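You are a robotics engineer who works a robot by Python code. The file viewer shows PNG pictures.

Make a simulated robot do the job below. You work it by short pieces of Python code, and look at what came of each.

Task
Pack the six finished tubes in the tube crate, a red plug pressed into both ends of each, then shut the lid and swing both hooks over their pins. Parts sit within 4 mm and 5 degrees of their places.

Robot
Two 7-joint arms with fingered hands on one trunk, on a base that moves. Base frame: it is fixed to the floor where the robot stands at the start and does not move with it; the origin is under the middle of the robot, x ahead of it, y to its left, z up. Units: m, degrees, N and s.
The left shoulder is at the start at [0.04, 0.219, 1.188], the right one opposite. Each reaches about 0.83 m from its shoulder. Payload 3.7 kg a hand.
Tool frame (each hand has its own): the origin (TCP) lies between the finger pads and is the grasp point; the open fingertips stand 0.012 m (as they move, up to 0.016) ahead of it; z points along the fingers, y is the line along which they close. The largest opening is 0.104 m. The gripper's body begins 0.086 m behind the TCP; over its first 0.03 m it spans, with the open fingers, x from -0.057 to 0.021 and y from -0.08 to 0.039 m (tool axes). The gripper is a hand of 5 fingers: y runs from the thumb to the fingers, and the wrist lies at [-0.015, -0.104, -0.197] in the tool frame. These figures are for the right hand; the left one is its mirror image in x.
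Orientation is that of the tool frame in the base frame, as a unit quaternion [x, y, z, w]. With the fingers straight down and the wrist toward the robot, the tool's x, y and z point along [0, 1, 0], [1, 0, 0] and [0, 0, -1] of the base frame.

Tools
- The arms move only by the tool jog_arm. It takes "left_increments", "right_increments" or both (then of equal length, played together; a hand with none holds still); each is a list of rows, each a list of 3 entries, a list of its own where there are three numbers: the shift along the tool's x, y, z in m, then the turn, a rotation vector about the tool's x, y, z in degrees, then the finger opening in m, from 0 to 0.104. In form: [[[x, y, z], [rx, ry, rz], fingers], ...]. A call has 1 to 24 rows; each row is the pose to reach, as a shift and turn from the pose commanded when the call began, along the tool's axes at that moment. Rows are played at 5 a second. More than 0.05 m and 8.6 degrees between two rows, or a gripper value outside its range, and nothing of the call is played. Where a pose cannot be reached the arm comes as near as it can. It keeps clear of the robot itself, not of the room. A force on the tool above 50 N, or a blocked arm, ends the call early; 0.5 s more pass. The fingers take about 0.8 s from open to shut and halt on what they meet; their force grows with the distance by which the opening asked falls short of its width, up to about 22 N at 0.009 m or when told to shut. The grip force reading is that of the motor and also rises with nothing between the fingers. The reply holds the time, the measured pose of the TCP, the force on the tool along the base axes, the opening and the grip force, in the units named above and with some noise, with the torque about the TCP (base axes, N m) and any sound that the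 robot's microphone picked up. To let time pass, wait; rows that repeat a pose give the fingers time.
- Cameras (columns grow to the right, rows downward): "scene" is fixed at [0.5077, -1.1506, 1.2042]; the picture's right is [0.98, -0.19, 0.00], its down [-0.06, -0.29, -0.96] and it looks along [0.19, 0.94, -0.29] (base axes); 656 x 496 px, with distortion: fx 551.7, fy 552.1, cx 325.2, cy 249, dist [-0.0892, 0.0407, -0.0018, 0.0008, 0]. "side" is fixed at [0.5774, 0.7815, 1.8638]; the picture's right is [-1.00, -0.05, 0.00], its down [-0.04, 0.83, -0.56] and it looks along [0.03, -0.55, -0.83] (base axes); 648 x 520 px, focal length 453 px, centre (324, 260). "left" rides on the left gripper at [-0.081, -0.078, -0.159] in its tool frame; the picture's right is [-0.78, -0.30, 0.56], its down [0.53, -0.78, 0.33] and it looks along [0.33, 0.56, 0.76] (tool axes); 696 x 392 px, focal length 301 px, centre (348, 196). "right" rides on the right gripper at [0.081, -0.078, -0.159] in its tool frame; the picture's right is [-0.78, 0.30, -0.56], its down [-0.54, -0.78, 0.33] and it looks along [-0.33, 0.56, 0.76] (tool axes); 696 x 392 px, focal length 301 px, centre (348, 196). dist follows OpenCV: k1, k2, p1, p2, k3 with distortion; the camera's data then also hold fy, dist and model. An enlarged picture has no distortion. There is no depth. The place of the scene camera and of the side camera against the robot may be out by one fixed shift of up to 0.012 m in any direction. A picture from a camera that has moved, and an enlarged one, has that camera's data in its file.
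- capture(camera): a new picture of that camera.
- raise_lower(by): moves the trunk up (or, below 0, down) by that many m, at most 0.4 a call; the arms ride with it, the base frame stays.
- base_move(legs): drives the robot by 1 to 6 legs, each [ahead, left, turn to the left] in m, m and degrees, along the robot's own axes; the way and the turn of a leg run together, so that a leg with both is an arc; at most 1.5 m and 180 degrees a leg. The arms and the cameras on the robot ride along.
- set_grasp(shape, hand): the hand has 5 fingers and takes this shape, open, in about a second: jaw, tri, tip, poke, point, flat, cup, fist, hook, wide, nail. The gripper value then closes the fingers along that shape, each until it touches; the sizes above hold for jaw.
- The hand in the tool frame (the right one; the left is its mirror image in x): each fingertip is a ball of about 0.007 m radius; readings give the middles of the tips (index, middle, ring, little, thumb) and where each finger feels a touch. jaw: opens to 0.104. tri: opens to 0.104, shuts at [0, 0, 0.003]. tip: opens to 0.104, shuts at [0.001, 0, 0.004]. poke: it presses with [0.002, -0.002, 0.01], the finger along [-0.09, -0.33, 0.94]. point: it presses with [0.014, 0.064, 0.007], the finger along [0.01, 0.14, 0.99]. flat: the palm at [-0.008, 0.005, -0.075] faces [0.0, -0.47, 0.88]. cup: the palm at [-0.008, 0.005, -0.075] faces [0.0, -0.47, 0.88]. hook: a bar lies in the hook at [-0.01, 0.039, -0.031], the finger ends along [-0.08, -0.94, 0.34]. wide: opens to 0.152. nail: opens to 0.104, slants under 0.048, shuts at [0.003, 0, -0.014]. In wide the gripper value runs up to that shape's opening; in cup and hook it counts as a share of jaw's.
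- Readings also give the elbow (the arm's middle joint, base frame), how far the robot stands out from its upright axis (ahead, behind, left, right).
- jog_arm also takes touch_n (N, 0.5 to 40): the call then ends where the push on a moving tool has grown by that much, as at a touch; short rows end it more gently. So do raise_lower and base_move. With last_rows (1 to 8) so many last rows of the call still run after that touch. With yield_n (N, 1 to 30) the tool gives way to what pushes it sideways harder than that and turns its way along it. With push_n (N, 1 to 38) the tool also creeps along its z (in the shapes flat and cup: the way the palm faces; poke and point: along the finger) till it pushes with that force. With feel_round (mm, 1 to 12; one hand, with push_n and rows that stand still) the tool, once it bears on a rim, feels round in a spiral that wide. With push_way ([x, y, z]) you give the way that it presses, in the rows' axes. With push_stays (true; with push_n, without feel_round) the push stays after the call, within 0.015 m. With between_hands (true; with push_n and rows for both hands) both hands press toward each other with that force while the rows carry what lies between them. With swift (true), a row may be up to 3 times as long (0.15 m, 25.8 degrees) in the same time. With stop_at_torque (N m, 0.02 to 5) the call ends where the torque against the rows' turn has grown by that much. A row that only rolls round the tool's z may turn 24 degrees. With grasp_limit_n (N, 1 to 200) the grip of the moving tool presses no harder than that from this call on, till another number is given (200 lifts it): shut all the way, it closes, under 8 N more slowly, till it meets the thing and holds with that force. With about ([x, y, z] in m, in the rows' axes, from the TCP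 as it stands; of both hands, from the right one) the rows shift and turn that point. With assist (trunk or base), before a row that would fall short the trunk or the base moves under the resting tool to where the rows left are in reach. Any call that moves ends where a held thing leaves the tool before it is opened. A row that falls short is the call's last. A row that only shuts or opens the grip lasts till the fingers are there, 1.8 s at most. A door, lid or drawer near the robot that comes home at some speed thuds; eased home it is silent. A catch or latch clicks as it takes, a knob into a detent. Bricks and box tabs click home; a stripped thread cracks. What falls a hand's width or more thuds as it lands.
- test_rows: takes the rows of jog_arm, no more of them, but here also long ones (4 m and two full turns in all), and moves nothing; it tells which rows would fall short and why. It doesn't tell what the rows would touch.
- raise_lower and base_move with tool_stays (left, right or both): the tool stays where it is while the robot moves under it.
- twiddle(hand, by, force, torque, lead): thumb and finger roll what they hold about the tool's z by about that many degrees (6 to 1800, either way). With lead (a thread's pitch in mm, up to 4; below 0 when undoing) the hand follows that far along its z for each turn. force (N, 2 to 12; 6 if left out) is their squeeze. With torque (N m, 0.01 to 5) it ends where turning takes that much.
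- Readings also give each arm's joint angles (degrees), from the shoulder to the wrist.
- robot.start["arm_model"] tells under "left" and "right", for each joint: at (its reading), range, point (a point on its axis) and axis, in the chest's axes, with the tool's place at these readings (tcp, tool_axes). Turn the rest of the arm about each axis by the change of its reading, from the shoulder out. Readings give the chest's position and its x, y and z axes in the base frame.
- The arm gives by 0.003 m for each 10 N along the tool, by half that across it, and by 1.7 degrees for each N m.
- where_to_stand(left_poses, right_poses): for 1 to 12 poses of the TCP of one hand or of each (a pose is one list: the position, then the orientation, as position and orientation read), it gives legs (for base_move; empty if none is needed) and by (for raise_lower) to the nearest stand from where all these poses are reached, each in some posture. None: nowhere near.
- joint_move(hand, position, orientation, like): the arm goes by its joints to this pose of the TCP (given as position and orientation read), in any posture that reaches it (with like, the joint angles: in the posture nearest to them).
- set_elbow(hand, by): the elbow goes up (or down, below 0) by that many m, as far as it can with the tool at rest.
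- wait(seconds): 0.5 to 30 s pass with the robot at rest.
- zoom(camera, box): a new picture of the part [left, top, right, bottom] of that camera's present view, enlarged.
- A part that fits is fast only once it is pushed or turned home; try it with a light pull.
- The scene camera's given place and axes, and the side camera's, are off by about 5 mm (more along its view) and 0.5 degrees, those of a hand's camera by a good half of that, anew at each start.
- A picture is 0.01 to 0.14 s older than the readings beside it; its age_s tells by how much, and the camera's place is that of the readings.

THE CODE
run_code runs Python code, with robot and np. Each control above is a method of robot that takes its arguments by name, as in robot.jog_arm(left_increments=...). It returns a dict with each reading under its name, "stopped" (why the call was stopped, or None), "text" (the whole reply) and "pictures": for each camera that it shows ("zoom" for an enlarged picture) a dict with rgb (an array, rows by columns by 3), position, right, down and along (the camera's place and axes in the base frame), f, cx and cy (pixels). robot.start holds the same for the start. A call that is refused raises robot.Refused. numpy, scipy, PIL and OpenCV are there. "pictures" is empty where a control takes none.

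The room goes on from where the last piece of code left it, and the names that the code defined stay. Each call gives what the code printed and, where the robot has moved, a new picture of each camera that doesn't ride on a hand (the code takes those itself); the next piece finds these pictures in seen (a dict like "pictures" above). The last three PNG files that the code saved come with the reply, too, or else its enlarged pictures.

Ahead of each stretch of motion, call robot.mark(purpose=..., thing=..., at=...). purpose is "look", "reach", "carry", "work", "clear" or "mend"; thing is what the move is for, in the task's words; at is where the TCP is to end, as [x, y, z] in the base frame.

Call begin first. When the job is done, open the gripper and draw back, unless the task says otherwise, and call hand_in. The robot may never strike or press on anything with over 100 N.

Request:
begin()

```text
The code runs in /workdir/runs/start0.
time_s: 0.0
left_position: [0.4681, 0.1998, 1.0546]
left_orientation: [0.707, 0.707, -0.001, -0.001]
left_wrist_force: [0.0, 0.7, 1.5]
left_wrist_torque: [0.0, 0.03, 0.01]
left_finger_gap: 0.1037
left_finger_force: 0.1
left_shape: jaw
left_fingertips: [[-0.0052, 0.0574, 0.0022], [0.0112, 0.0593, 0.0036], [0.0281, 0.0595, 0.0001], [0.043, 0.0571, -0.0191], [0.0002, -0.0587, 0.0022]]
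left_joint angles: [63.7, 46.6, -43.7, 123.0, 53.2, -103.3, 54.7]
left_elbow: [0.2494, 0.4401, 1.0997]
right_position: [0.3908, -0.169, 1.1272]
right_orientation: [0.708, 0.707, 0.0, -0.002]
right_wrist_force: [-0.3, 0.1, -0.5]
right_wrist_torque: [0.0, 0.02, -0.01]
right_finger_gap: 0.1036
right_finger_force: 0.0
right_shape: jaw
right_fingertips: [[0.0063, 0.0582, 0.0036], [-0.0115, 0.059, 0.0032], [-0.0278, 0.0592, -0.0003], [-0.0424, 0.0564, -0.0193], [0.0, -0.0592, 0.0023]]
right_joint angles: [89.5, 48.8, -55.8, 132.5, 74.6, -108.6, 73.9]
right_elbow: [0.2623, -0.4472, 1.1966]
trunk travel left (down, up): [-0.425, 0.046]
robot x, y, heading: [0.0007, -0.0011, -0.2]
stands out: [0.543, 0.326, 0.516, 0.521]
chest position: [0.0026, -0.0007, 1.1872]
chest axes: [[1.0, 0.0, -0.0021], [0.0, 1.0, -0.0001], [0.0021, 0.0001, 1.0]]
at 0 s; pictures: scene, side
```

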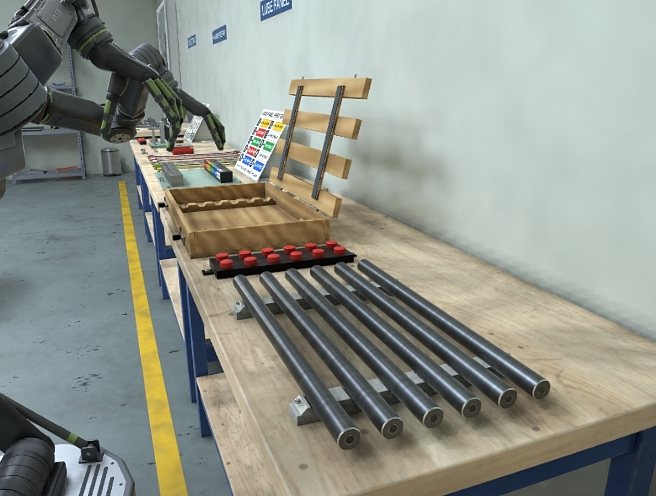

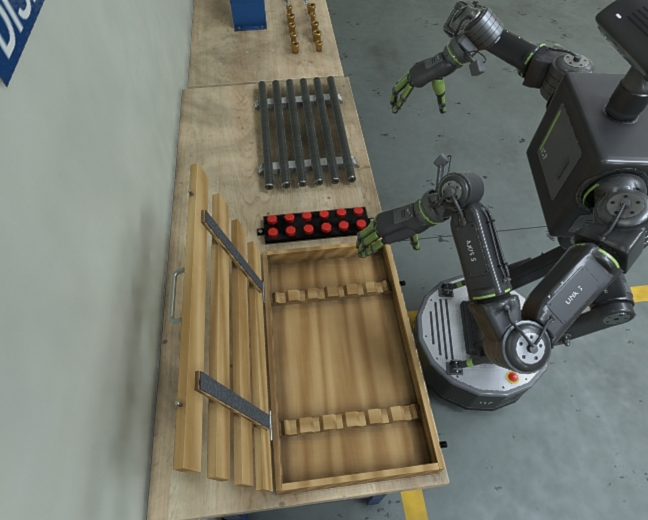

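```python
import numpy as np, cv2
from PIL import Image
print(robot.start.keys())
print(robot.start['arm_model'])
for k,v in robot.start['pictures'].items():
    print(k,{a:b for a,b in v.items() if a!='rgb'})
def save(p,name):
    Image.fromarray(np.asarray(p['rgb']).astype(np.uint8)).save(name)
r=robot.zoom(camera='scene',box=[200,230,580,470]); z1=r['pictures']['zoom']; print(z1['rgb'].shape,{a:b for a,b in z1.items() if a!='rgb'})
save(z1,'z1.png')
r=robot.zoom(camera='scene',box=[140,60,400,290]); z2=r['pictures']['zoom']; save(z2,'z2.png')
r=robot.zoom(camera='side',box=[230,60,410,260]); z3=r['pictures']['zoom']; save(z3,'z3.png')
```

```text
dict_keys(['stopped', 'text', 'time_s', 'left_position', 'left_orientation', 'left_wrist_force', 'left_wrist_torque', 'left_finger_gap', 'left_finger_force', 'left_shape', 'left_fingertips', 'left_joint angles', 'left_elbow', 'right_position', 'right_orientation', 'right_wrist_force', 'right_wrist_torque', 'right_finger_gap', 'right_finger_force', 'right_shape', 'right_fingertips', 'right_joint angles', 'right_elbow', 'trunk travel left (down, up)', 'robot x, y, heading', 'stands out', 'chest position', 'chest axes', 'pictures', 'arm_model'])
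{'left': {'at': [63.66, 46.62, -43.73, 123.04, 53.18, -103.26, 54.7], 'range': [[-66.0, 170.0], [-23.0, 147.0], [-147.0, 147.0], [2.0, 144.0], [-164.0, 164.0], [-115.0, 115.0], [-172.0, 172.0]], 'point': [[0.0376, 0.1505, 0.0007], [0.0376, 0.2191, 0.0007], [0.0962, 0.2882, -0.0282], [0.2484, 0.4401, -0.0871], [0.2962, 0.3727, -0.0385], [0.3578, 0.2145, 0.0656], [0.391, 0.2145, 0.0217]], 'axis': [[0.0, -1.0, -0.0001], [0.4419, -0.0001, 0.8971], [-0.6161, -0.7268, 0.3035], [0.1657, -0.4963, -0.8522], [-0.3096, 0.7943, -0.5227], [-0.6502, -0.578, -0.4931], [-0.6042, 0.0, 0.7968]], 'slides': [False, False, False, False, False, False, False], 'tcp': [0.4628, 0.1996, -0.1314], 'tool_axes': [[-0.0001, 1.0, 0.0], [1.0, 0.0001, 0.003], [0.003, 0.0, -1.0]]}, 'right': {'at': [89.49, 48.78, -55.83, 132.54, 74.65, -108.62, 73.93], 'range': [[-66.0, 170.0], [-23.0, 147.0], [-147.0, 147.0], [2.0, 144.0], [-164.0, 164.0], [-115.0, 115.0], [-172.0, 172.0]], 'point': [[0.0376, -0.1507, 0.0007], [0.0376, -0.2192, 0.0006], [0.1003, -0.2908, 0.0002], [0.2591, -0.4469, 0.0104], [0.2788, -0.3653, 0.0566], [0.2819, -0.1841, 0.139], [0.3152, -0.184, 0.0952]], 'axis': [[0.0, -1.0, -0.0001], [-0.0068, 0.0001, -1.0], [0.659, -0.7521, -0.0045], [-0.4168, -0.3702, 0.8302], [0.0158, 0.9102, 0.4138], [0.7661, -0.277, 0.58], [0.6038, 0.0011, -0.7971]], 'slides': [False, False, False, False, False, False, False], 'tcp': [0.3869, -0.1689, -0.058], 'tool_axes': [[-0.0006, 1.0, 0.0009], [1.0, 0.0006, 0.0025], [0.0025, 0.0009, -1.0]]}}
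scene {'position': array([ 0.5077, -1.1506,  1.2042]), 'right': array([ 0.981 , -0.1939,  0.    ]), 'down': array([-0.0571, -0.289 , -0.9556]), 'along': array([ 0.1853,  0.9375, -0.2946]), 'f': 551.7, 'cx': 325.2, 'cy': 249.0, 'fy': 552.1, 'dist': array([-0.0892,  0.0407, -0.0018,  0.0008,  0.    ]), 'model': 'radial', 'age_s': 0.017}
right {'position': array([ 0.316 , -0.0879,  1.2889]), 'right': array([ 0.2966, -0.7763,  0.5562]), 'down': array([-0.7773, -0.5346, -0.3316]), 'along': array([ 0.5547, -0.334 , -0.7621]), 'f': 300.8, 'cx': 348.0, 'cy': 196.0, 'age_s': 0.028}
left {'position': array([0.3899, 0.1182, 1.2146]), 'right': array([-0.2959, -0.7766, -0.5561]), 'down': array([-0.7779,  0.5338, -0.3315]), 'along': array([ 0.5543,  0.3346, -0.7621]), 'f': 300.8, 'cx': 348.0, 'cy': 196.0, 'age_s': 0.04}
side {'position': array([0.5774, 0.7815, 1.8638]), 'right': array([-0.9988, -0.0493,  0.    ]), 'down': array([-0.041 ,  0.8309, -0.555 ]), 'along': array([ 0.0274, -0.5543, -0.8319]), 'f': 453.1, 'cx': 324.0, 'cy': 260.0, 'age_s': 0.047}
(502, 656, 3) {'position': array([ 0.5077, -1.1506,  1.2042]), 'right': array([ 0.981 , -0.1939,  0.    ]), 'down': array([-0.0571, -0.289 , -0.9556]), 'along': array([ 0.1853,  0.9375, -0.2946]), 'f': 927.6, 'cx': 214.7, 'cy': 75.1, 'age_s': 0.017}
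at 0 s; pictures: z1.png, z2.png, z3.png
```

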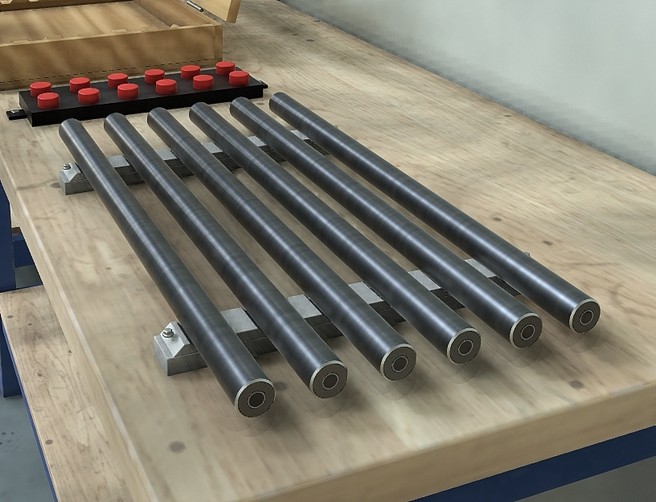

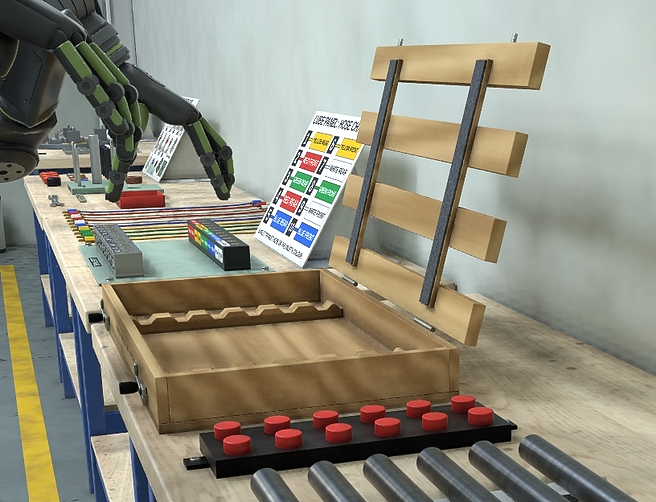

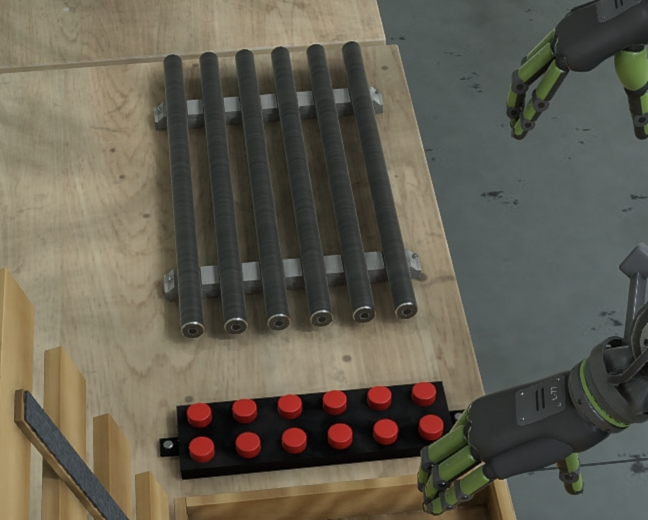

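```python
def Z(cam,box,name):
    p=robot.zoom(camera=cam,box=box)['pictures']['zoom']; save(p,name); return p
za=Z('scene',[195,225,305,300],'z1.png')
zb=Z('scene',[320,380,450,470],'z2.png')
zc=Z('side',[245,165,375,260],'z3.png')
```

```text
at 0 s; pictures: z1.png, z2.png, z3.png
```

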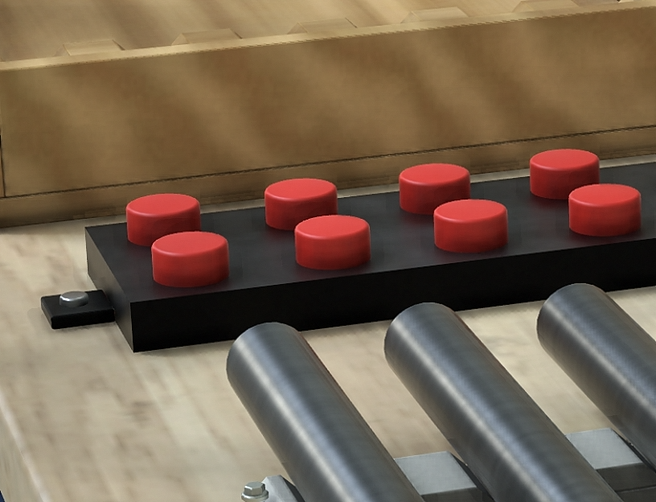

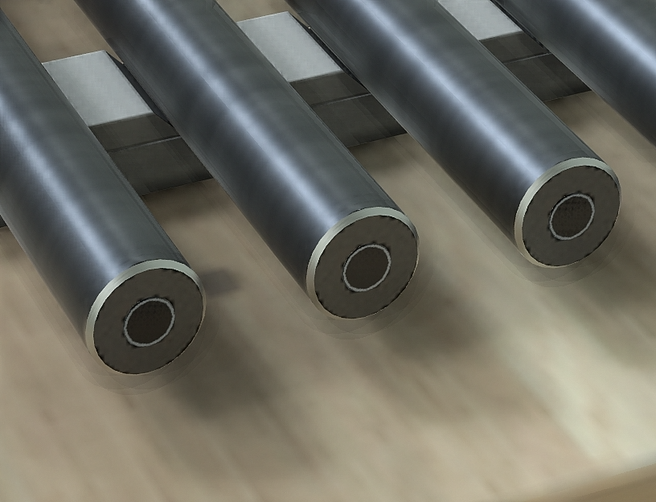

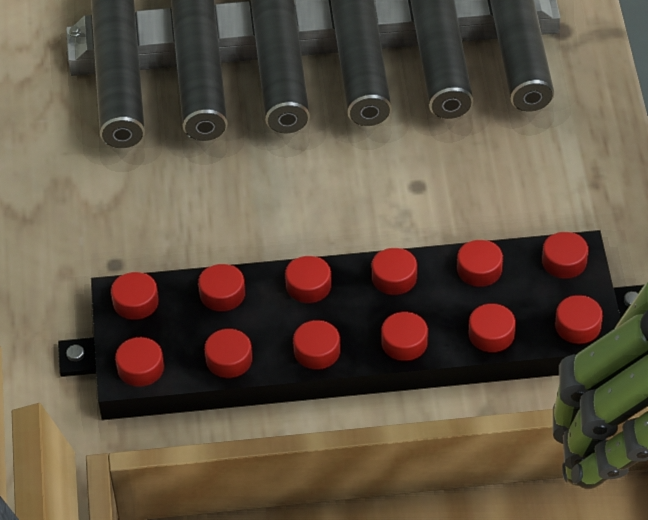

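```python
zd=Z('side',[230,230,470,510],'z1.png')
ze=Z('scene',[145,170,235,260],'z2.png')
zf=Z('side',[150,150,300,500],'z3.png')
```

```text
at 0 s; pictures: z1.png, z2.png, z3.png
```

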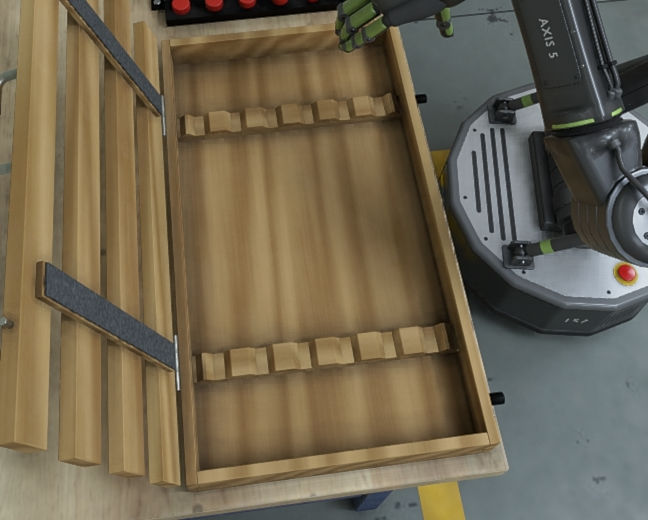

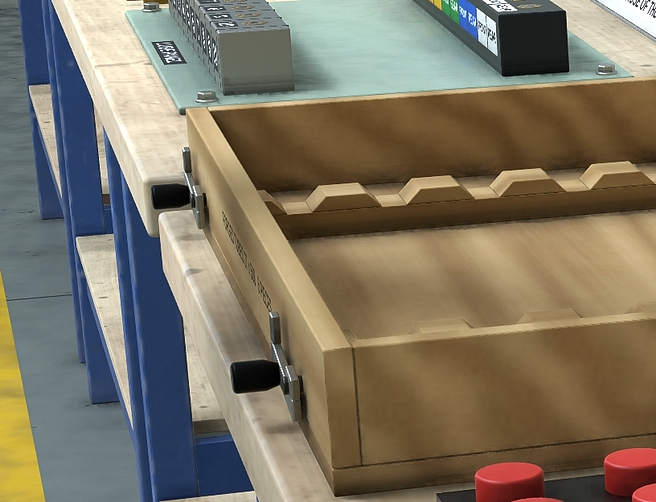

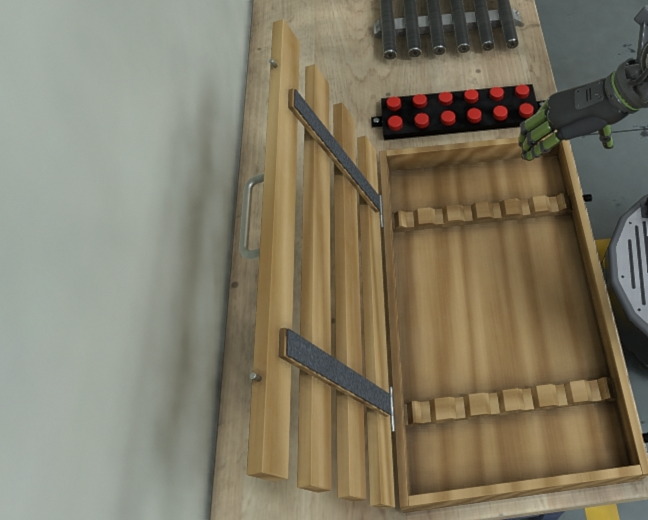

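```python
def ray(p,u,v):
    fx=p['f']; fy=p.get('fy',fx)
    if p.get('dist') is not None:
        K=np.array([[fx,0,p['cx']],[0,fy,p['cy']],[0,0,1]])
        x,y=cv2.undistortPoints(np.array([[[u,v]]],float),K,np.array(p['dist']))[0,0]
    else:
        x=(u-p['cx'])/fx; y=(v-p['cy'])/fy
    d=np.array(p['along'])+x*np.array(p['right'])+y*np.array(p['down'])
    return np.array(p['position'],float), d/np.linalg.norm(d)
def proj(p,X):
    X=np.asarray(X,float); d=X-np.array(p['position'])
    z=d@np.array(p['along']); x=d@np.array(p['right'])/z; y=d@np.array(p['down'])/z
    if p.get('dist') is not None:
        k1,k2,p1,p2,k3=p['dist']; r2=x*x+y*y; s=1+k1*r2+k2*r2*r2+k3*r2**3
        x,y=x*s+2*p1*x*y+p2*(r2+2*x*x), y*s+p1*(r2+2*y*y)+2*p2*x*y
    return np.array([p['cx']+p['f']*x,p['cy']+p.get('fy',p['f'])*y]).T
def tri(*obs):
    A=np.zeros((3,3));b=np.zeros(3);R=[]
    for p,u,v in obs:
        o,d=ray(p,u,v);M=np.eye(3)-np.outer(d,d);A+=M;b+=M@o;R.append((o,M))
    X=np.linalg.solve(A,b)
    return X,[round(float(np.linalg.norm(M@(X-o))),4) for o,M in R]
def onz(p,u,v,z):
    o,d=ray(p,u,v);return o+d*(z-o[2])/d[2]
np.set_printoptions(precision=4,suppress=True,linewidth=150)
cl=robot.capture(camera='left')['pictures']['left']; cr=robot.capture(camera='right')['pictures']['right']
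def big(p,name,s=2):
    im=Image.fromarray(np.asarray(p['rgb']).astype(np.uint8)); im.resize((im.width*s,im.height*s),Image.LANCZOS).save(name)
big(cl,'a.png');big(cr,'b.png')
```

```text
at 0 s; pictures: a.png, b.png
```

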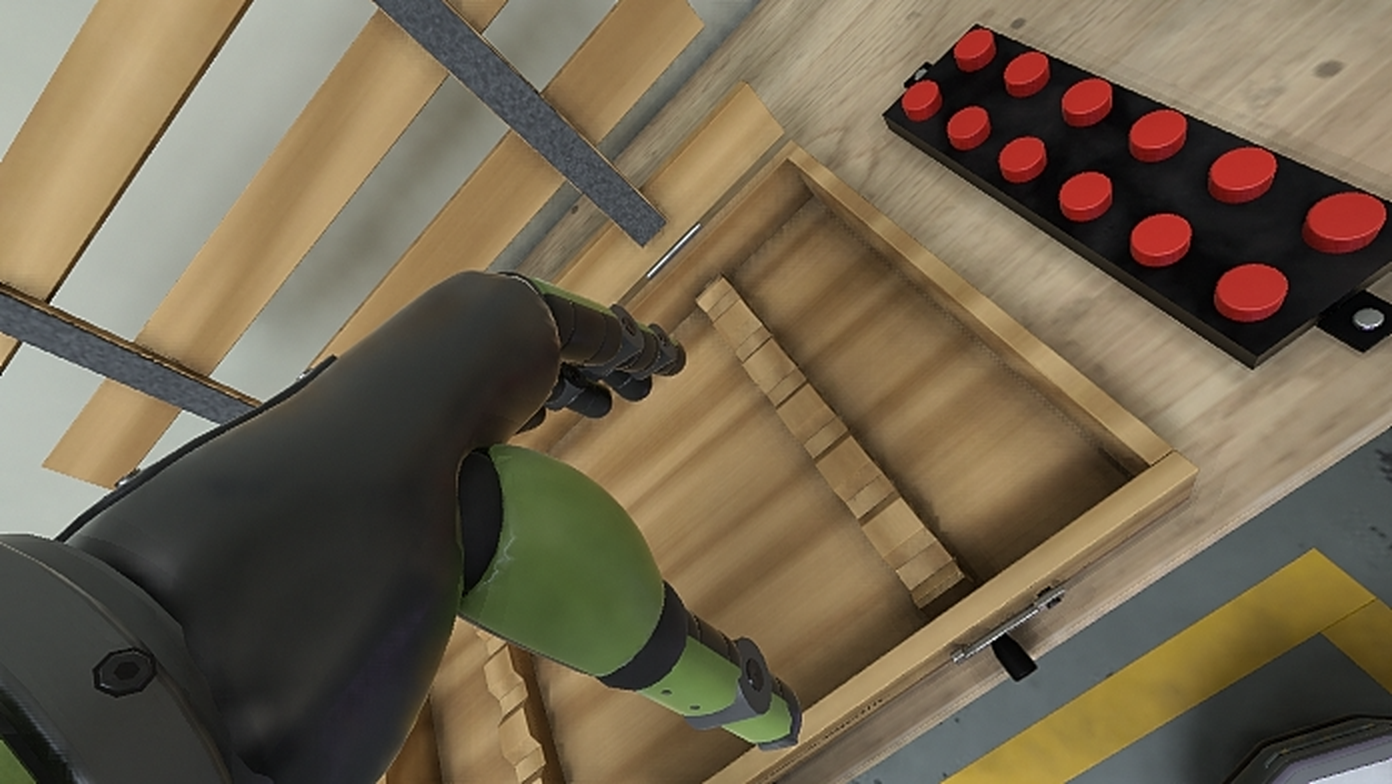

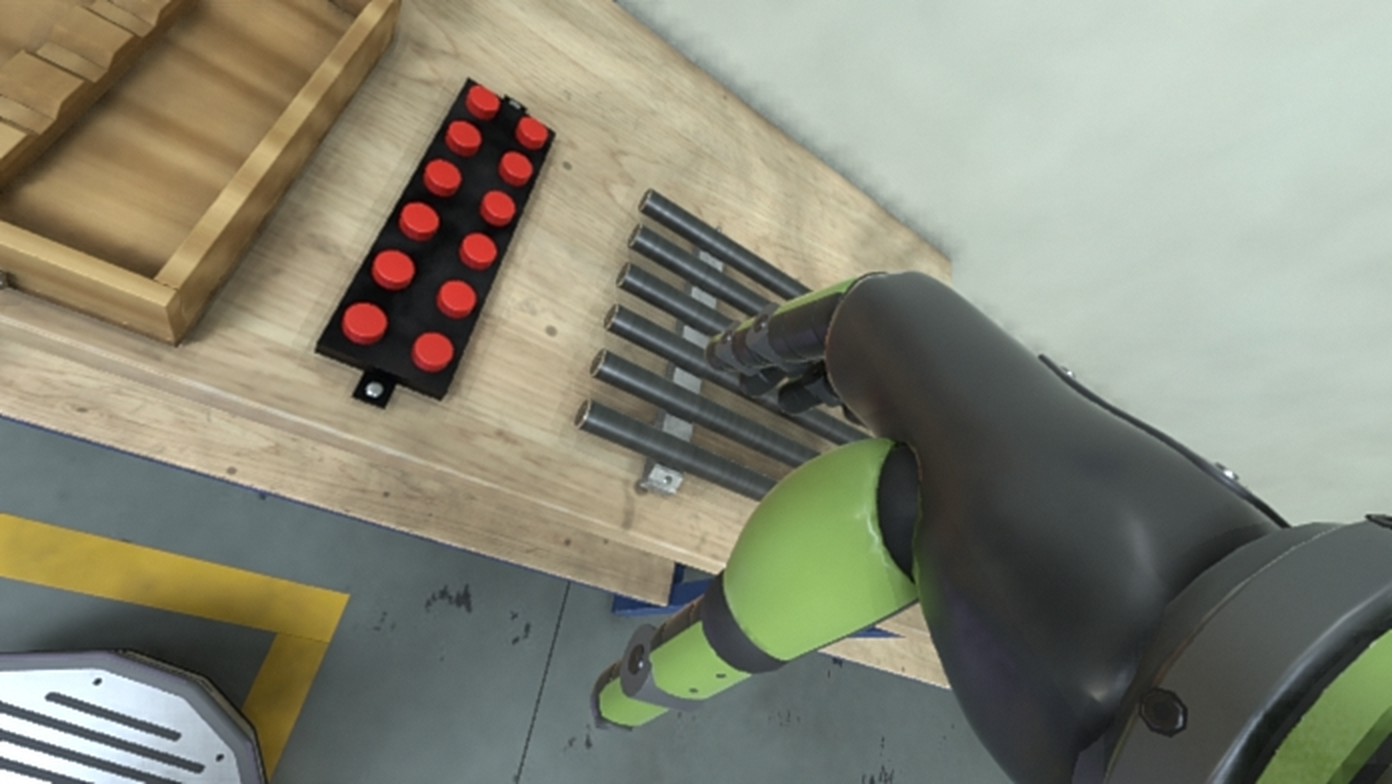

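```python
from scipy import ndimage as ndi
from scipy.optimize import least_squares
from scipy.spatial.transform import Rotation as Rot
def redmask(p):
    a=np.asarray(p['rgb']).astype(float)
    return (a[...,0]>1.9*a[...,1])&(a[...,0]>1.7*a[...,2])&(a[...,0]>60)
def blobs(p,amin=60):
    m=ndi.binary_fill_holes(ndi.binary_opening(redmask(p),iterations=1)); l,n=ndi.label(m); out=[]
    for i in range(1,n+1):
        ys,xs=np.nonzero(l==i)
        if len(xs)>=amin: out.append((xs.mean(),ys.mean(),len(xs)))
    return np.array(out)
P0={}
P0['scene']=Z('scene',[200,215,360,300],'z1.png')
P0['side']=zc
P0['left']=Z('left',[430,0,696,190],'z2.png')
P0['right']=Z('right',[130,30,330,210],'z3.png')
for k,p in P0.items():
    print(k,p['rgb'].shape,p['f'],p['cx'],p['cy']);print(blobs(p))
```

```text
scene (502, 656, 3) 2250.0 513.7 215.5
[[ 556.0138  210.2889 2686.    ]
 [ 470.1663  220.105  2856.    ]
 [ 381.6867  230.6248 2924.    ]
 [ 290.3232  241.1184 3023.    ]
 [ 196.6764  251.8417 3109.    ]
 [ 100.09    263.2073 3179.    ]]
side (520, 648, 3) 2258.6 393.8 496.8
[[ 566.2628  252.8828 1621.    ]
 [ 480.908   261.0872 1652.    ]
 [ 395.1963  269.2132 1656.    ]
 [ 308.7965  277.4325 1681.    ]
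 [ 222.4913  285.3666 1675.    ]
 [ 134.988   294.0654 1744.    ]
 [ 579.7365  317.6019 1776.    ]
 [ 492.6659  326.0878 1799.    ]
 [ 405.0717  334.6979 1827.    ]
 [ 317.0799  343.1717 1840.    ]
 [ 228.8063  351.5665 1843.    ]
 [ 139.9373  360.3985 1882.    ]]
left (392, 696, 3) 620.7 -22.0 404.4
[[ 265.4611   51.0434 1427.    ]
 [ 318.997    76.3075 1688.    ]
 [ 381.1591  105.2986 2043.    ]
 [ 210.8989  103.4846 1296.    ]
 [ 259.2004  131.5867 1522.    ]
 [ 454.0878  139.4618 2516.    ]
 [ 314.8593  164.1165 1819.    ]
 [ 541.1032  179.9233 3168.    ]
 [ 379.8573  202.185  2222.    ]
 [ 646.2909  229.169  4125.    ]
 [ 456.9455  247.2298 2772.    ]
 [ 549.7286  301.2382 3552.    ]]
right (392, 696, 3) 655.2 605.0 361.5
[[ 371.8228   45.7835 1016.    ]
 [ 425.586    78.9858  913.    ]
 [ 351.1031   84.7778 1125.    ]
 [ 407.808   117.9961 1026.    ]
 [ 328.0673  127.8333 1248.    ]
 [ 388.4442  160.7599 1112.    ]
 [ 302.6471  175.2572 1380.    ]
 [ 367.0415  208.0684 1228.    ]
 [ 274.6046  227.7307 1530.    ]
 [ 343.5293  259.8982 1366.    ]
 [ 243.3981  286.3079 1718.    ]
 [ 317.2797  317.5125 1516.    ]]
at 0 s; pictures: z1.png, z2.png, z3.png
```

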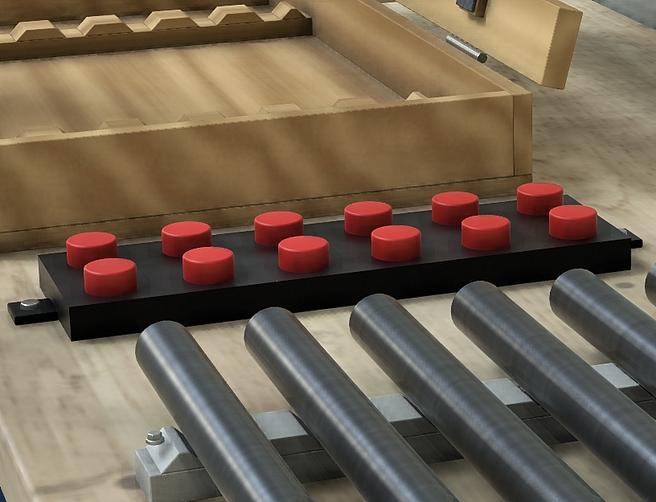

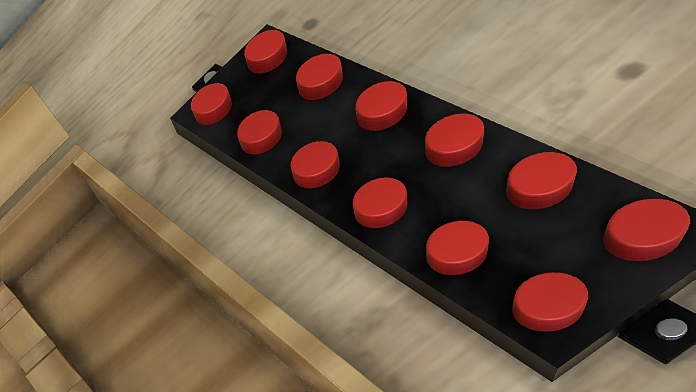

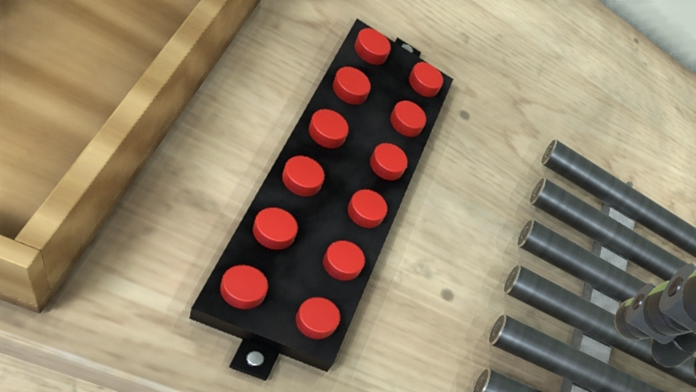

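```python
bs=blobs(P0['side']);bl=blobs(P0['left']);br=blobs(P0['right'])
sideB=bs[:6,:2]; sideA=bs[6:,:2]   # index 0 nearest robot
leftA=bl[[11,10,8,6,4,3],:2]; leftB=bl[[9,7,5,2,1,0],:2]
rightA=br[[10,8,6,4,2,0],:2]; rightB=br[[11,9,7,5,3,1],:2]
for nm,s,l,r in (('A',sideA,leftA,rightA),('B',sideB,leftB,rightB)):
    for i in range(6):
        print(nm,i,*tri((P0['side'],*s[i]),(P0['left'],*l[i]),(P0['right'],*r[i])), *tri((P0['left'],*l[i]),(P0['right'],*r[i])))
```

```text
A 0 [ 0.5135 -0.0209  0.8541] [0.0029, 0.002, 0.0048] [ 0.5148 -0.0217  0.8544] [0.0033, 0.0033]
A 1 [ 0.5625 -0.0124  0.854 ] [0.0027, 0.0021, 0.0046] [ 0.5639 -0.0132  0.8537] [0.0033, 0.0033]
A 2 [ 0.6116 -0.004   0.8537] [0.0025, 0.0021, 0.0044] [ 0.6133 -0.0048  0.8531] [0.0032, 0.0032]
A 3 [0.6607 0.0045 0.8536] [0.0024, 0.0021, 0.0043] [0.6627 0.0037 0.8525] [0.0032, 0.0032]
A 4 [0.7097 0.0129 0.8535] [0.0022, 0.0022, 0.0043] [0.7123 0.0123 0.852 ] [0.0032, 0.0032]
A 5 [0.7589 0.0215 0.8533] [0.0021, 0.0021, 0.004] [0.762  0.0209 0.8514] [0.003, 0.003]
B 0 [ 0.5213 -0.0675  0.8549] [0.0028, 0.0021, 0.0047] [ 0.5227 -0.0684  0.8547] [0.0033, 0.0033]
B 1 [ 0.5703 -0.0592  0.8546] [0.0026, 0.0021, 0.0046] [ 0.5718 -0.0601  0.8541] [0.0033, 0.0033]
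B 2 [ 0.6193 -0.0508  0.8543] [0.0024, 0.0022, 0.0044] [ 0.6212 -0.0517  0.8533] [0.0032, 0.0032]
B 3 [ 0.6685 -0.0423  0.8541] [0.0022, 0.0023, 0.0043] [ 0.6706 -0.0432  0.853 ] [0.0032, 0.0032]
B 4 [ 0.7174 -0.0339  0.8541] [0.002, 0.0023, 0.0042] [ 0.7201 -0.0348  0.8523] [0.0032, 0.0032]
B 5 [ 0.7668 -0.0255  0.8535] [0.002, 0.0022, 0.004] [ 0.7698 -0.0263  0.8518] [0.003, 0.003]
at 0 s; pictures: none, as the robot has not moved
```

```python
T1=Z('scene',[320,360,560,460],'z1.png')
T2=Z('side',[245,62,355,150],'z2.png')
T3=Z('right',[270,80,420,260],'z3.png')
for p in (T1,T2,T3): print(p['f'],p['cx'],p['cy'])
```

```text
1468.8 14.1 -186.4
2669.3 465.4 1167.2
655.2 354.5 252.6
at 0 s; pictures: z1.png, z2.png, z3.png
```

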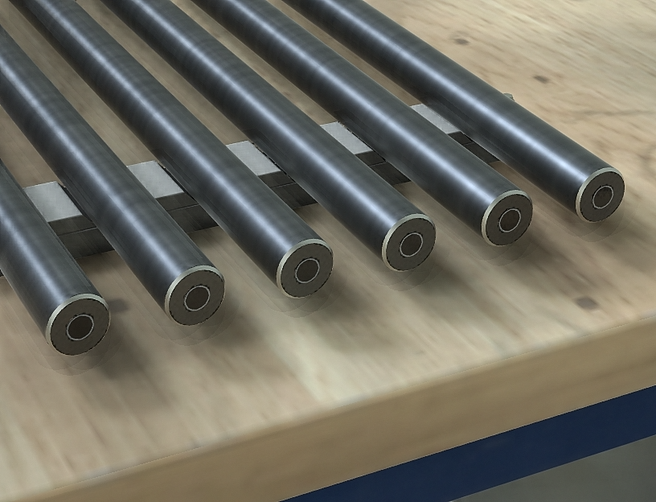

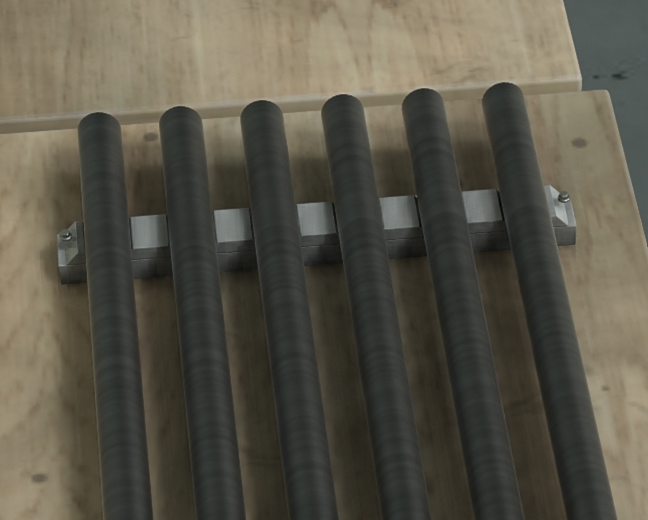

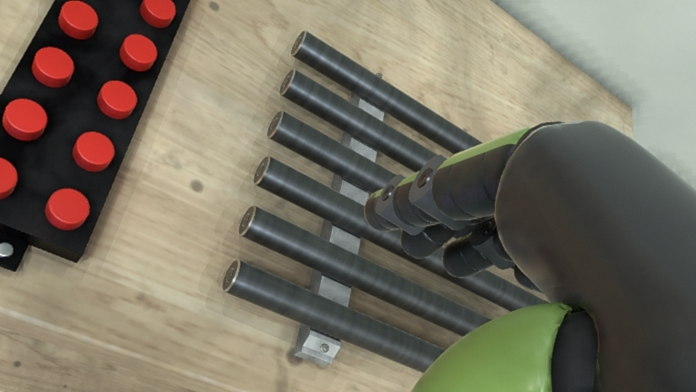

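```python
nearS=[(532,98),(451,105),(370,112),(288,120),(205,127),(122,135)]
nearR=[(231,277),(247,222),(262,172),(275,126),(288,84),(299,44)]
farC=[(80,327),(197,298),(307,271),(411,245),(509,221),(603,197)]
farS=[(503,100),(422,106),(342,112),(261,118),(180,124),(99,130)]
for i in range(6):
    a=tri((zc,*nearS[i]),(T3,*nearR[i])); b=tri((T1,*farC[i]),(T2,*farS[i]))
    d=a[0]-b[0]
    print(i,a,b,np.linalg.norm(d),np.degrees(np.arctan2(-d[0],d[1])))
C1=Z('side',[250,235,410,330],'z1.png')
C2=Z('side',[260,400,460,510],'z2.png')
C3=Z('scene',[155,160,350,270],'z3.png')
```

```text
0 (array([ 0.5434, -0.1875,  0.8573]), [0.0034, 0.0034]) (array([ 0.6257, -0.6881,  0.8531]), [0.001, 0.001]) 0.5072858743964679 9.335405719703605
1 (array([ 0.5921, -0.1793,  0.8573]), [0.0033, 0.0033]) (array([ 0.6753, -0.6792,  0.8531]), [0.0013, 0.0013]) 0.5068378155450538 9.44187015200291
2 (array([ 0.6408, -0.1712,  0.8574]), [0.0033, 0.0033]) (array([ 0.7244, -0.6706,  0.8531]), [0.0012, 0.0012]) 0.5063585101003736 9.500293916145619
3 (array([ 0.6898, -0.1627,  0.857 ]), [0.0033, 0.0033]) (array([ 0.7738, -0.6618,  0.8532]), [0.0012, 0.0012]) 0.506149581448761 9.549294288375593
4 (array([ 0.7393, -0.155 ,  0.8567]), [0.0033, 0.0033]) (array([ 0.823 , -0.6532,  0.8532]), [0.0013, 0.0013]) 0.5051878701156557 9.530277197955805
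5 (array([ 0.7884, -0.1457,  0.8573]), [0.0035, 0.0035]) (array([ 0.8723, -0.6445,  0.8535]), [0.0009, 0.0009]) 0.505836510884495 9.543187430631468
at 0 s; pictures: z1.png, z2.png, z3.png
```

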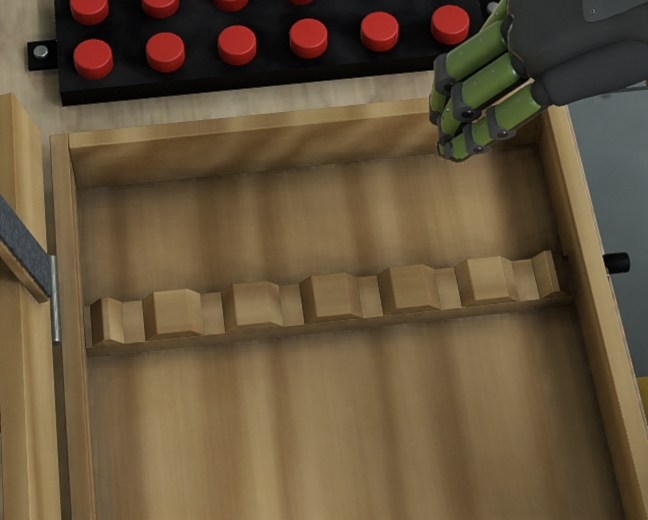

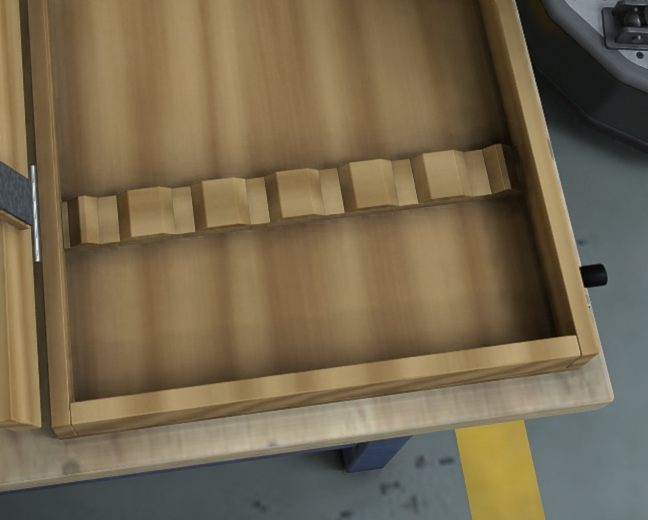

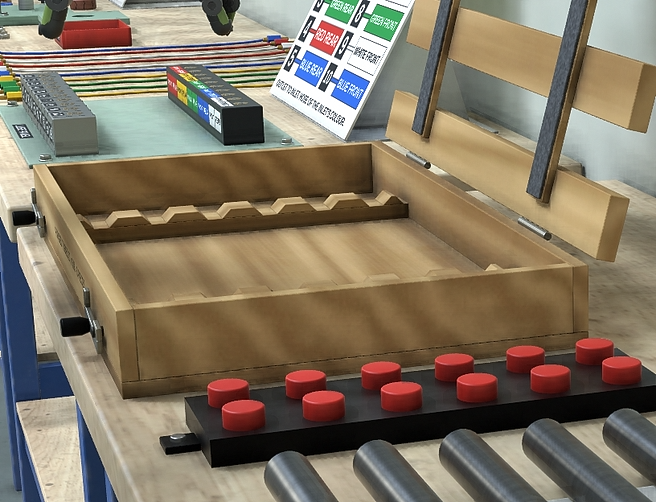

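```python
def tag(p,cam): p['cam']=cam; return p
for p in (za,zb,z1,z2,ze,T1,C3,P0['scene']): tag(p,'scene')
for p in (zc,z3,zd,zf,T2,C1,C2): tag(p,'side')
for p in (cl,P0['left']): tag(p,'left')
for p in (cr,P0['right'],T3): tag(p,'right')
CAL={k:np.zeros(6) for k in ('scene','side','left','right')}
def cor(p,cal=None):
    c=(cal or CAL)[p['cam']]
    R=np.array([p['right'],p['down'],p['along']]).T
    U,_,Vt=np.linalg.svd(R);R=U@Vt
    q=dict(p); q['position']=np.array(p['position'])+R@c[:3]
    R2=R@Rot.from_rotvec(c[3:]).as_matrix()
    q['right'],q['down'],q['along']=R2.T
    return q
OBS=[] # (name,p,u,v,sigma px)
def ob(n,p,u,v,s=1.0): OBS.append((n,p,u,v,s))
for i in range(6):
    ob(f'A{i}',zc,*sideA[i],.7);ob(f'B{i}',zc,*sideB[i],.7)
    ob(f'A{i}',P0['left'],*leftA[i],.7);ob(f'B{i}',P0['left'],*leftB[i],.7)
    ob(f'A{i}',P0['right'],*rightA[i],.7);ob(f'B{i}',P0['right'],*rightB[i],.7)
    ob(f'N{i}',zc,*nearS[i],1);ob(f'N{i}',T3,*nearR[i],1.2)
    ob(f'F{i}',T1,*farC[i],1);ob(f'F{i}',T2,*farS[i],3)
for i,(u,v) in enumerate([(110,277),(208,265),(303,254),(395,243),(485,232),(573,222)]): ob(f'B{i}',P0['scene'],u,v,1.5)
ob('cFR',C3,116,311,1.5);ob('cFR',cl,599,235,1);ob('cFR',cr,88,145,1)
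ob('cBR',C3,587,266,1.5);ob('cBR',C1,51,136,1.5);ob('cBR',cl,395,70.5,1)
ob('cFL',C3,33,165,1.5);ob('cFL',C2,598,354,1.5)
ob('cBL',C3,381,141,2);ob('cBL',C2,53,428,2)
ob('tFL',P0['scene'],38,254,1.5);ob('tFL',P0['left'],554,366,1.5);ob('tFL',P0['right'],191,313,1.5)
ob('tFR',P0['scene'],69,306,1.5);ob('tFR',zc,601,230,1.5);ob('tFR',P0['right'],331,363,2)
ob('tBR',P0['scene'],631,237,2);ob('tBR',zc,91,279,1.5);ob('tBR',P0['left'],267,24,1.5);ob('tBR',P0['right'],452,79,1.5)
ob('sF',P0['scene'],29,303,1.5);ob('sF',P0['left'],672,328,1.5);ob('sF',P0['right'],255,358,1.5)
ob('rs',P0['scene'],155,434,2);ob('rs',T3,325,348,1.5)
def BA(verbose=True):
    names=sorted(set(o[0] for o in OBS)); cams=list(CAL)
    X0=[tri(*[(cor(o[1]),o[2],o[3]) for o in OBS if o[0]==n])[0] for n in names]
    idx={n:i for i,n in enumerate(names)}
    def un(x): return {c:x[6*i:6*i+6] for i,c in enumerate(cams)}, x[24:].reshape(-1,3)
    def res(x):
        cal,X=un(x); r=[]; cache={}
        for n,p,u,v,s in OBS:
            if id(p) not in cache: cache[id(p)]=cor(p,cal)
            r+=list((proj(cache[id(p)],X[idx[n]])-[u,v])/s)
        for c in cams:
            sp,sr=(0.007,np.radians(.35)) if c in('scene','side') else (0.002,np.radians(.2))
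            r+=list(cal[c][:3]/sp)+list(cal[c][3:]/sr)
        for grp in (['A%d'%i for i in range(6)]+['B%d'%i for i in range(6)],['N%d'%i for i in range(6)]+['F%d'%i for i in range(6)],['cFR','cBR','cFL','cBL'],['tFL','tFR','tBR']):
            zz=np.array([X[idx[g],2] for g in grp]); r+=list((zz-zz.mean())/0.0002)
        return np.array(r)
    s=least_squares(res,np.r_[np.concatenate([CAL[c] for c in cams]),np.ravel(X0)],x_scale=0.001,loss='soft_l1',f_scale=2)
    cal,X=un(s.x)
    for c in cams: CAL[c]=cal[c].copy()
    if verbose:
        print('cost',s.cost,len(s.fun))
        for c in cams: print(c,cal[c][:3]*1000,np.degrees(cal[c][3:]))
    return {n:X[i] for n,i in idx.items()},s
PT,s=BA()
for n in PT: print(n,PT[n])
rr=s.fun[:2*len(OBS)].reshape(-1,2)
for o,r_ in zip(OBS,rr):
    if np.abs(r_).max()>2: print(o[0],o[1]['cam'],r_)
```

```text
cost 38.00643309675121 237
scene [5.8109 3.0491 2.1599] [0.5279 0.0348 0.2918]
side [-3.9035 -4.6336  2.1553] [-0.1489  0.0124 -0.0576]
left [-0.9238 -1.8422  0.5748] [ 0.0728 -0.1453 -0.057 ]
right [-1.3723  2.3026 -1.3752] [ 0.0007 -0.1351  0.0219]
A0 [ 0.5152 -0.0209  0.853 ]
A1 [ 0.5643 -0.0123  0.853 ]
A2 [ 0.6134 -0.0036  0.8529]
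A3 [0.6626 0.0049 0.8529]
A4 [0.7117 0.0135 0.853 ]
A5 [0.7608 0.0221 0.8529]
B0 [ 0.5233 -0.0679  0.8529]
B1 [ 0.5724 -0.0593  0.8529]
B2 [ 0.6215 -0.0507  0.8529]
B3 [ 0.6707 -0.0421  0.8529]
B4 [ 0.7197 -0.0336  0.853 ]
B5 [ 0.769  -0.025   0.8529]
F0 [ 0.6306 -0.6846  0.8535]
F1 [ 0.68   -0.6761  0.8535]
F2 [ 0.7291 -0.6677  0.8535]
F3 [ 0.7784 -0.6591  0.8535]
F4 [ 0.8275 -0.6508  0.8535]
F5 [ 0.8774 -0.6418  0.8535]
N0 [ 0.5449 -0.1888  0.8535]
N1 [ 0.5939 -0.1804  0.8535]
N2 [ 0.6428 -0.1722  0.8535]
N3 [ 0.6919 -0.1633  0.8535]
N4 [ 0.7415 -0.1552  0.8535]
N5 [ 0.7908 -0.1461  0.8535]
cBL [0.6787 0.6706 0.8907]
cBR [0.7746 0.1141 0.8907]
cFL [0.3505 0.6137 0.8907]
cFR [0.4474 0.0548 0.8907]
rs [ 0.5358 -0.2827  0.853 ]
sF [ 0.4832 -0.0508  0.8361]
tBR [ 0.7969 -0.0406  0.8467]
tFL [ 0.4883 -0.0045  0.8467]
tFR [ 0.5028 -0.0915  0.8467]
cFR left [-0.0163 -2.4034]
cFR right [-4.8015  6.8147]
tFL right [-0.2768 -4.2807]
at 0 s; pictures: none, as the robot has not moved
```

```python
d=np.mean([PT[f'N{i}']-PT[f'F{i}'] for i in range(6)],0); print(np.degrees(np.arctan2(-d[0],d[1])))
d=PT['A5']-PT['A0']+PT['B5']-PT['B0']; print(np.degrees(np.arctan2(d[1],d[0])))
YAW=np.radians(9.85)
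RB=Rot.from_euler('z',YAW).as_matrix()
def tob(X): return np.asarray(X)@RB
def tow(U): return np.asarray(U)@RB.T
for n in PT: print(n,tob(PT[n]))
S1=Z('side',[380,240,580,440],'z1.png'); tag(S1,'side')
S2=Z('scene',[0,250,330,496],'z2.png'); tag(S2,'scene')
S3=Z('right',[0,190,480,392],'z3.png'); tag(S3,'right')
```

```text
9.865805751968153
9.921031569717556
A0 [ 0.504  -0.1087  0.853 ]
A1 [ 0.5539 -0.1086  0.853 ]
A2 [ 0.6038 -0.1085  0.8529]
A3 [ 0.6537 -0.1085  0.8529]
A4 [ 0.7035 -0.1085  0.853 ]
A5 [ 0.7534 -0.1083  0.8529]
B0 [ 0.5039 -0.1564  0.8529]
B1 [ 0.5538 -0.1564  0.8529]
B2 [ 0.6036 -0.1563  0.8529]
B3 [ 0.6536 -0.1562  0.8529]
B4 [ 0.7033 -0.1562  0.853 ]
B5 [ 0.7534 -0.1562  0.8529]
F0 [ 0.5042 -0.7824  0.8535]
F1 [ 0.5543 -0.7824  0.8535]
F2 [ 0.6041 -0.7826  0.8535]
F3 [ 0.6542 -0.7825  0.8535]
F4 [ 0.7039 -0.7827  0.8535]
F5 [ 0.7547 -0.7824  0.8535]
N0 [ 0.5046 -0.2792  0.8535]
N1 [ 0.5543 -0.2794  0.8535]
N2 [ 0.6039 -0.2796  0.8535]
N3 [ 0.6538 -0.2792  0.8535]
N4 [ 0.704  -0.2798  0.8535]
N5 [ 0.7541 -0.2792  0.8535]
cBL [0.7834 0.5446 0.8907]
cBR [ 0.7827 -0.0201  0.8907]
cFL [0.4503 0.5447 0.8907]
cFR [ 0.4502 -0.0225  0.8907]
rs [ 0.4795 -0.3702  0.853 ]
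sF [ 0.4674 -0.1327  0.8361]
tBR [ 0.7782 -0.1763  0.8467]
tFL [ 0.4803 -0.088   0.8467]
tFR [ 0.4797 -0.1761  0.8467]
at 0 s; pictures: z1.png, z2.png, z3.png
```

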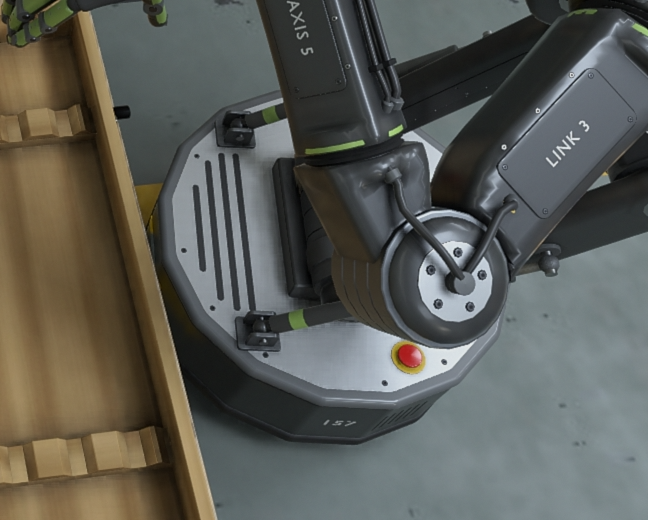

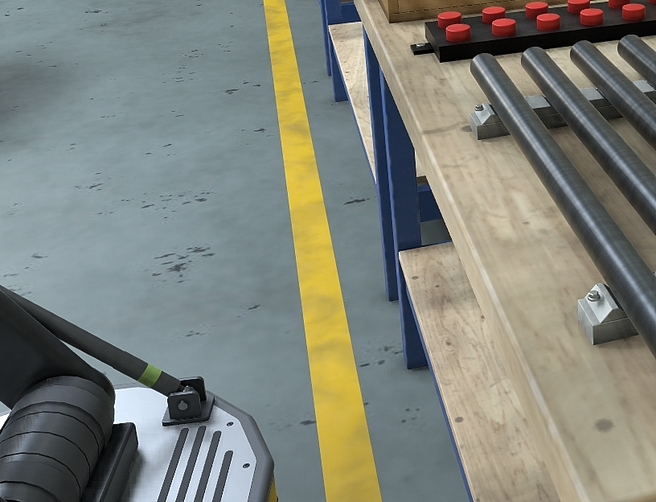

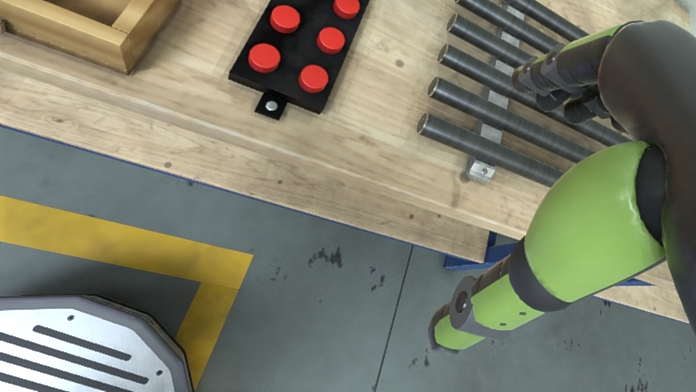

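```python
print('base front', tri((cor(S1),160,215),(cor(S2),273,462)))
print('hinge bracket', tri((cor(S1),236,128),(cor(S2),185,405)),tri((cor(S1),258,328),(cor(S2),185,405)))
print('leg foot',tob(onz(cor(S2),407,368,0)),tob(onz(cor(S2),388,300,0)))
for z in (.2,.25,.3): print('shelf',z,tob(onz(cor(S2),400,252,z)),tob(onz(cor(S2),470,495,z)),tob(onz(cor(S3),0,125,z)),tob(onz(cor(S3),485,260,z)))
print('edge',tob(onz(cor(S2),460,220,.828)),tob(onz(cor(S2),575,490,.828)),tob(onz(cor(T2),610,92,.828)),tob(onz(cor(C2),613,400,.828)))
for z in (.2,.25,.3): print('base',z,onz(cor(S1),160,215,z),onz(cor(S1),385,405,z),onz(cor(S2),273,462,z))
AM=robot.start['arm_model']
def fk(hand,q,all=False):
    m=AM[hand]; R=np.eye(3); t=np.zeros(3); pts=[];axs=[]
    for i in range(7):
        a=np.array(m['axis'][i]);a=a/np.linalg.norm(a);p=np.array(m['point'][i])
        pts.append(R@p+t);axs.append(R@a)
        th=np.radians(q[i]-m['at'][i]);K=np.array([[0,-a[2],a[1]],[a[2],0,-a[0]],[-a[1],a[0],0]])
        Ri=np.eye(3)+np.sin(th)*K+(1-np.cos(th))*K@K
        t=t+R@(p-Ri@p);R=R@Ri
    P=R@np.array(m['tcp'])+t; Rt=R@np.array(m['tool_axes']).T
    return (P,Rt,np.array(pts),np.array(axs)) if all else (P,Rt)
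def ik(hand,P,Rt,q0,margin=3,it=60,qref=None):
    rng=np.array(AM[hand]['range']);lo=rng[:,0]+margin;hi=rng[:,1]-margin;q=np.clip(np.array(q0,float),lo,hi)
    for k in range(it):
        p,R,pts,axs=fk(hand,q,True)
        e=np.r_[P-p,0.25*Rot.from_matrix(Rt@R.T).as_rotvec()]
        if np.linalg.norm(e)<2e-4: break
        J=np.r_[np.cross(axs,p-pts).T,0.25*axs.T]
        for _ in range(3):
            dq=J.T@np.linalg.solve(J@J.T+1e-4*np.eye(6),e)
            bad=((q<=lo+1e-6)&(dq<0))|((q>=hi-1e-6)&(dq>0))
            if not bad.any(): break
            J=J*(~bad)
        dq=np.degrees(dq);dq*=min(1,15/max(np.abs(dq).max(),1e-9))
        q=np.clip(q+dq,lo,hi)
    return q,np.linalg.norm(e)
for h in ('left','right'):
    p,R,pts,axs=fk(h,AM[h]['at'],True); print(h,[round(np.linalg.norm(pts[i+1]-pts[i]),3) for i in range(6)],(pts[5]-p)@R,(pts[6]-p)@R,axs[6]@R)
```

```text
base front (array([0.2662, 0.0026, 0.2896]), [0.0025, 0.0025])
hinge bracket (array([ 0.1883, -0.0634,  0.4352]), [0.0094, 0.0094]) (array([0.1329, 0.1621, 0.2732]), [0.0011, 0.0011])
leg foot [0.4934 0.501  0.    ] [0.4926 0.7451 0.    ]
shelf 0.2 [0.5056 0.5734 0.2   ] [ 0.4971 -0.0865  0.2   ] [0.5006 0.2496 0.2   ] [ 0.5134 -0.7691  0.2   ]
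shelf 0.25 [0.4958 0.4837 0.25  ] [ 0.4877 -0.1433  0.25  ] [0.4911 0.2317 0.25  ] [ 0.5033 -0.7402  0.25  ]
shelf 0.3 [0.4859 0.394  0.3   ] [ 0.4783 -0.2     0.3   ] [0.4816 0.2138 0.3   ] [ 0.4932 -0.7113  0.3   ]
edge [ 0.4304 -0.5227  0.828 ] [ 0.4275 -0.8142  0.828 ] [ 0.4305 -0.8201  0.828 ] [0.4316 0.5644 0.828 ]
base 0.2 [ 0.2456 -0.0418  0.2   ] [-0.0537  0.239   0.2   ] [0.2448 0.1154 0.2   ]
base 0.25 [ 0.2557 -0.0172  0.25  ] [-0.0346  0.2551  0.25  ] [0.2582 0.0521 0.25  ]
base 0.3 [0.2658 0.0074 0.3   ] [-0.0155  0.2713  0.3   ] [ 0.2716 -0.0111  0.3   ]
left [np.float64(0.069), np.float64(0.095), np.float64(0.223), np.float64(0.096), np.float64(0.199), np.float64(0.055)] [ 0.0149 -0.1044 -0.1973] [ 0.0149 -0.0713 -0.1533] [ 0.0001 -0.6018 -0.7986]
right [np.float64(0.069), np.float64(0.095), np.float64(0.223), np.float64(0.096), np.float64(0.199), np.float64(0.055)] [-0.015  -0.1045 -0.1973] [-0.0149 -0.0713 -0.1534] [0.     0.6018 0.7986]
at 0 s; pictures: none, as the robot has not moved
```

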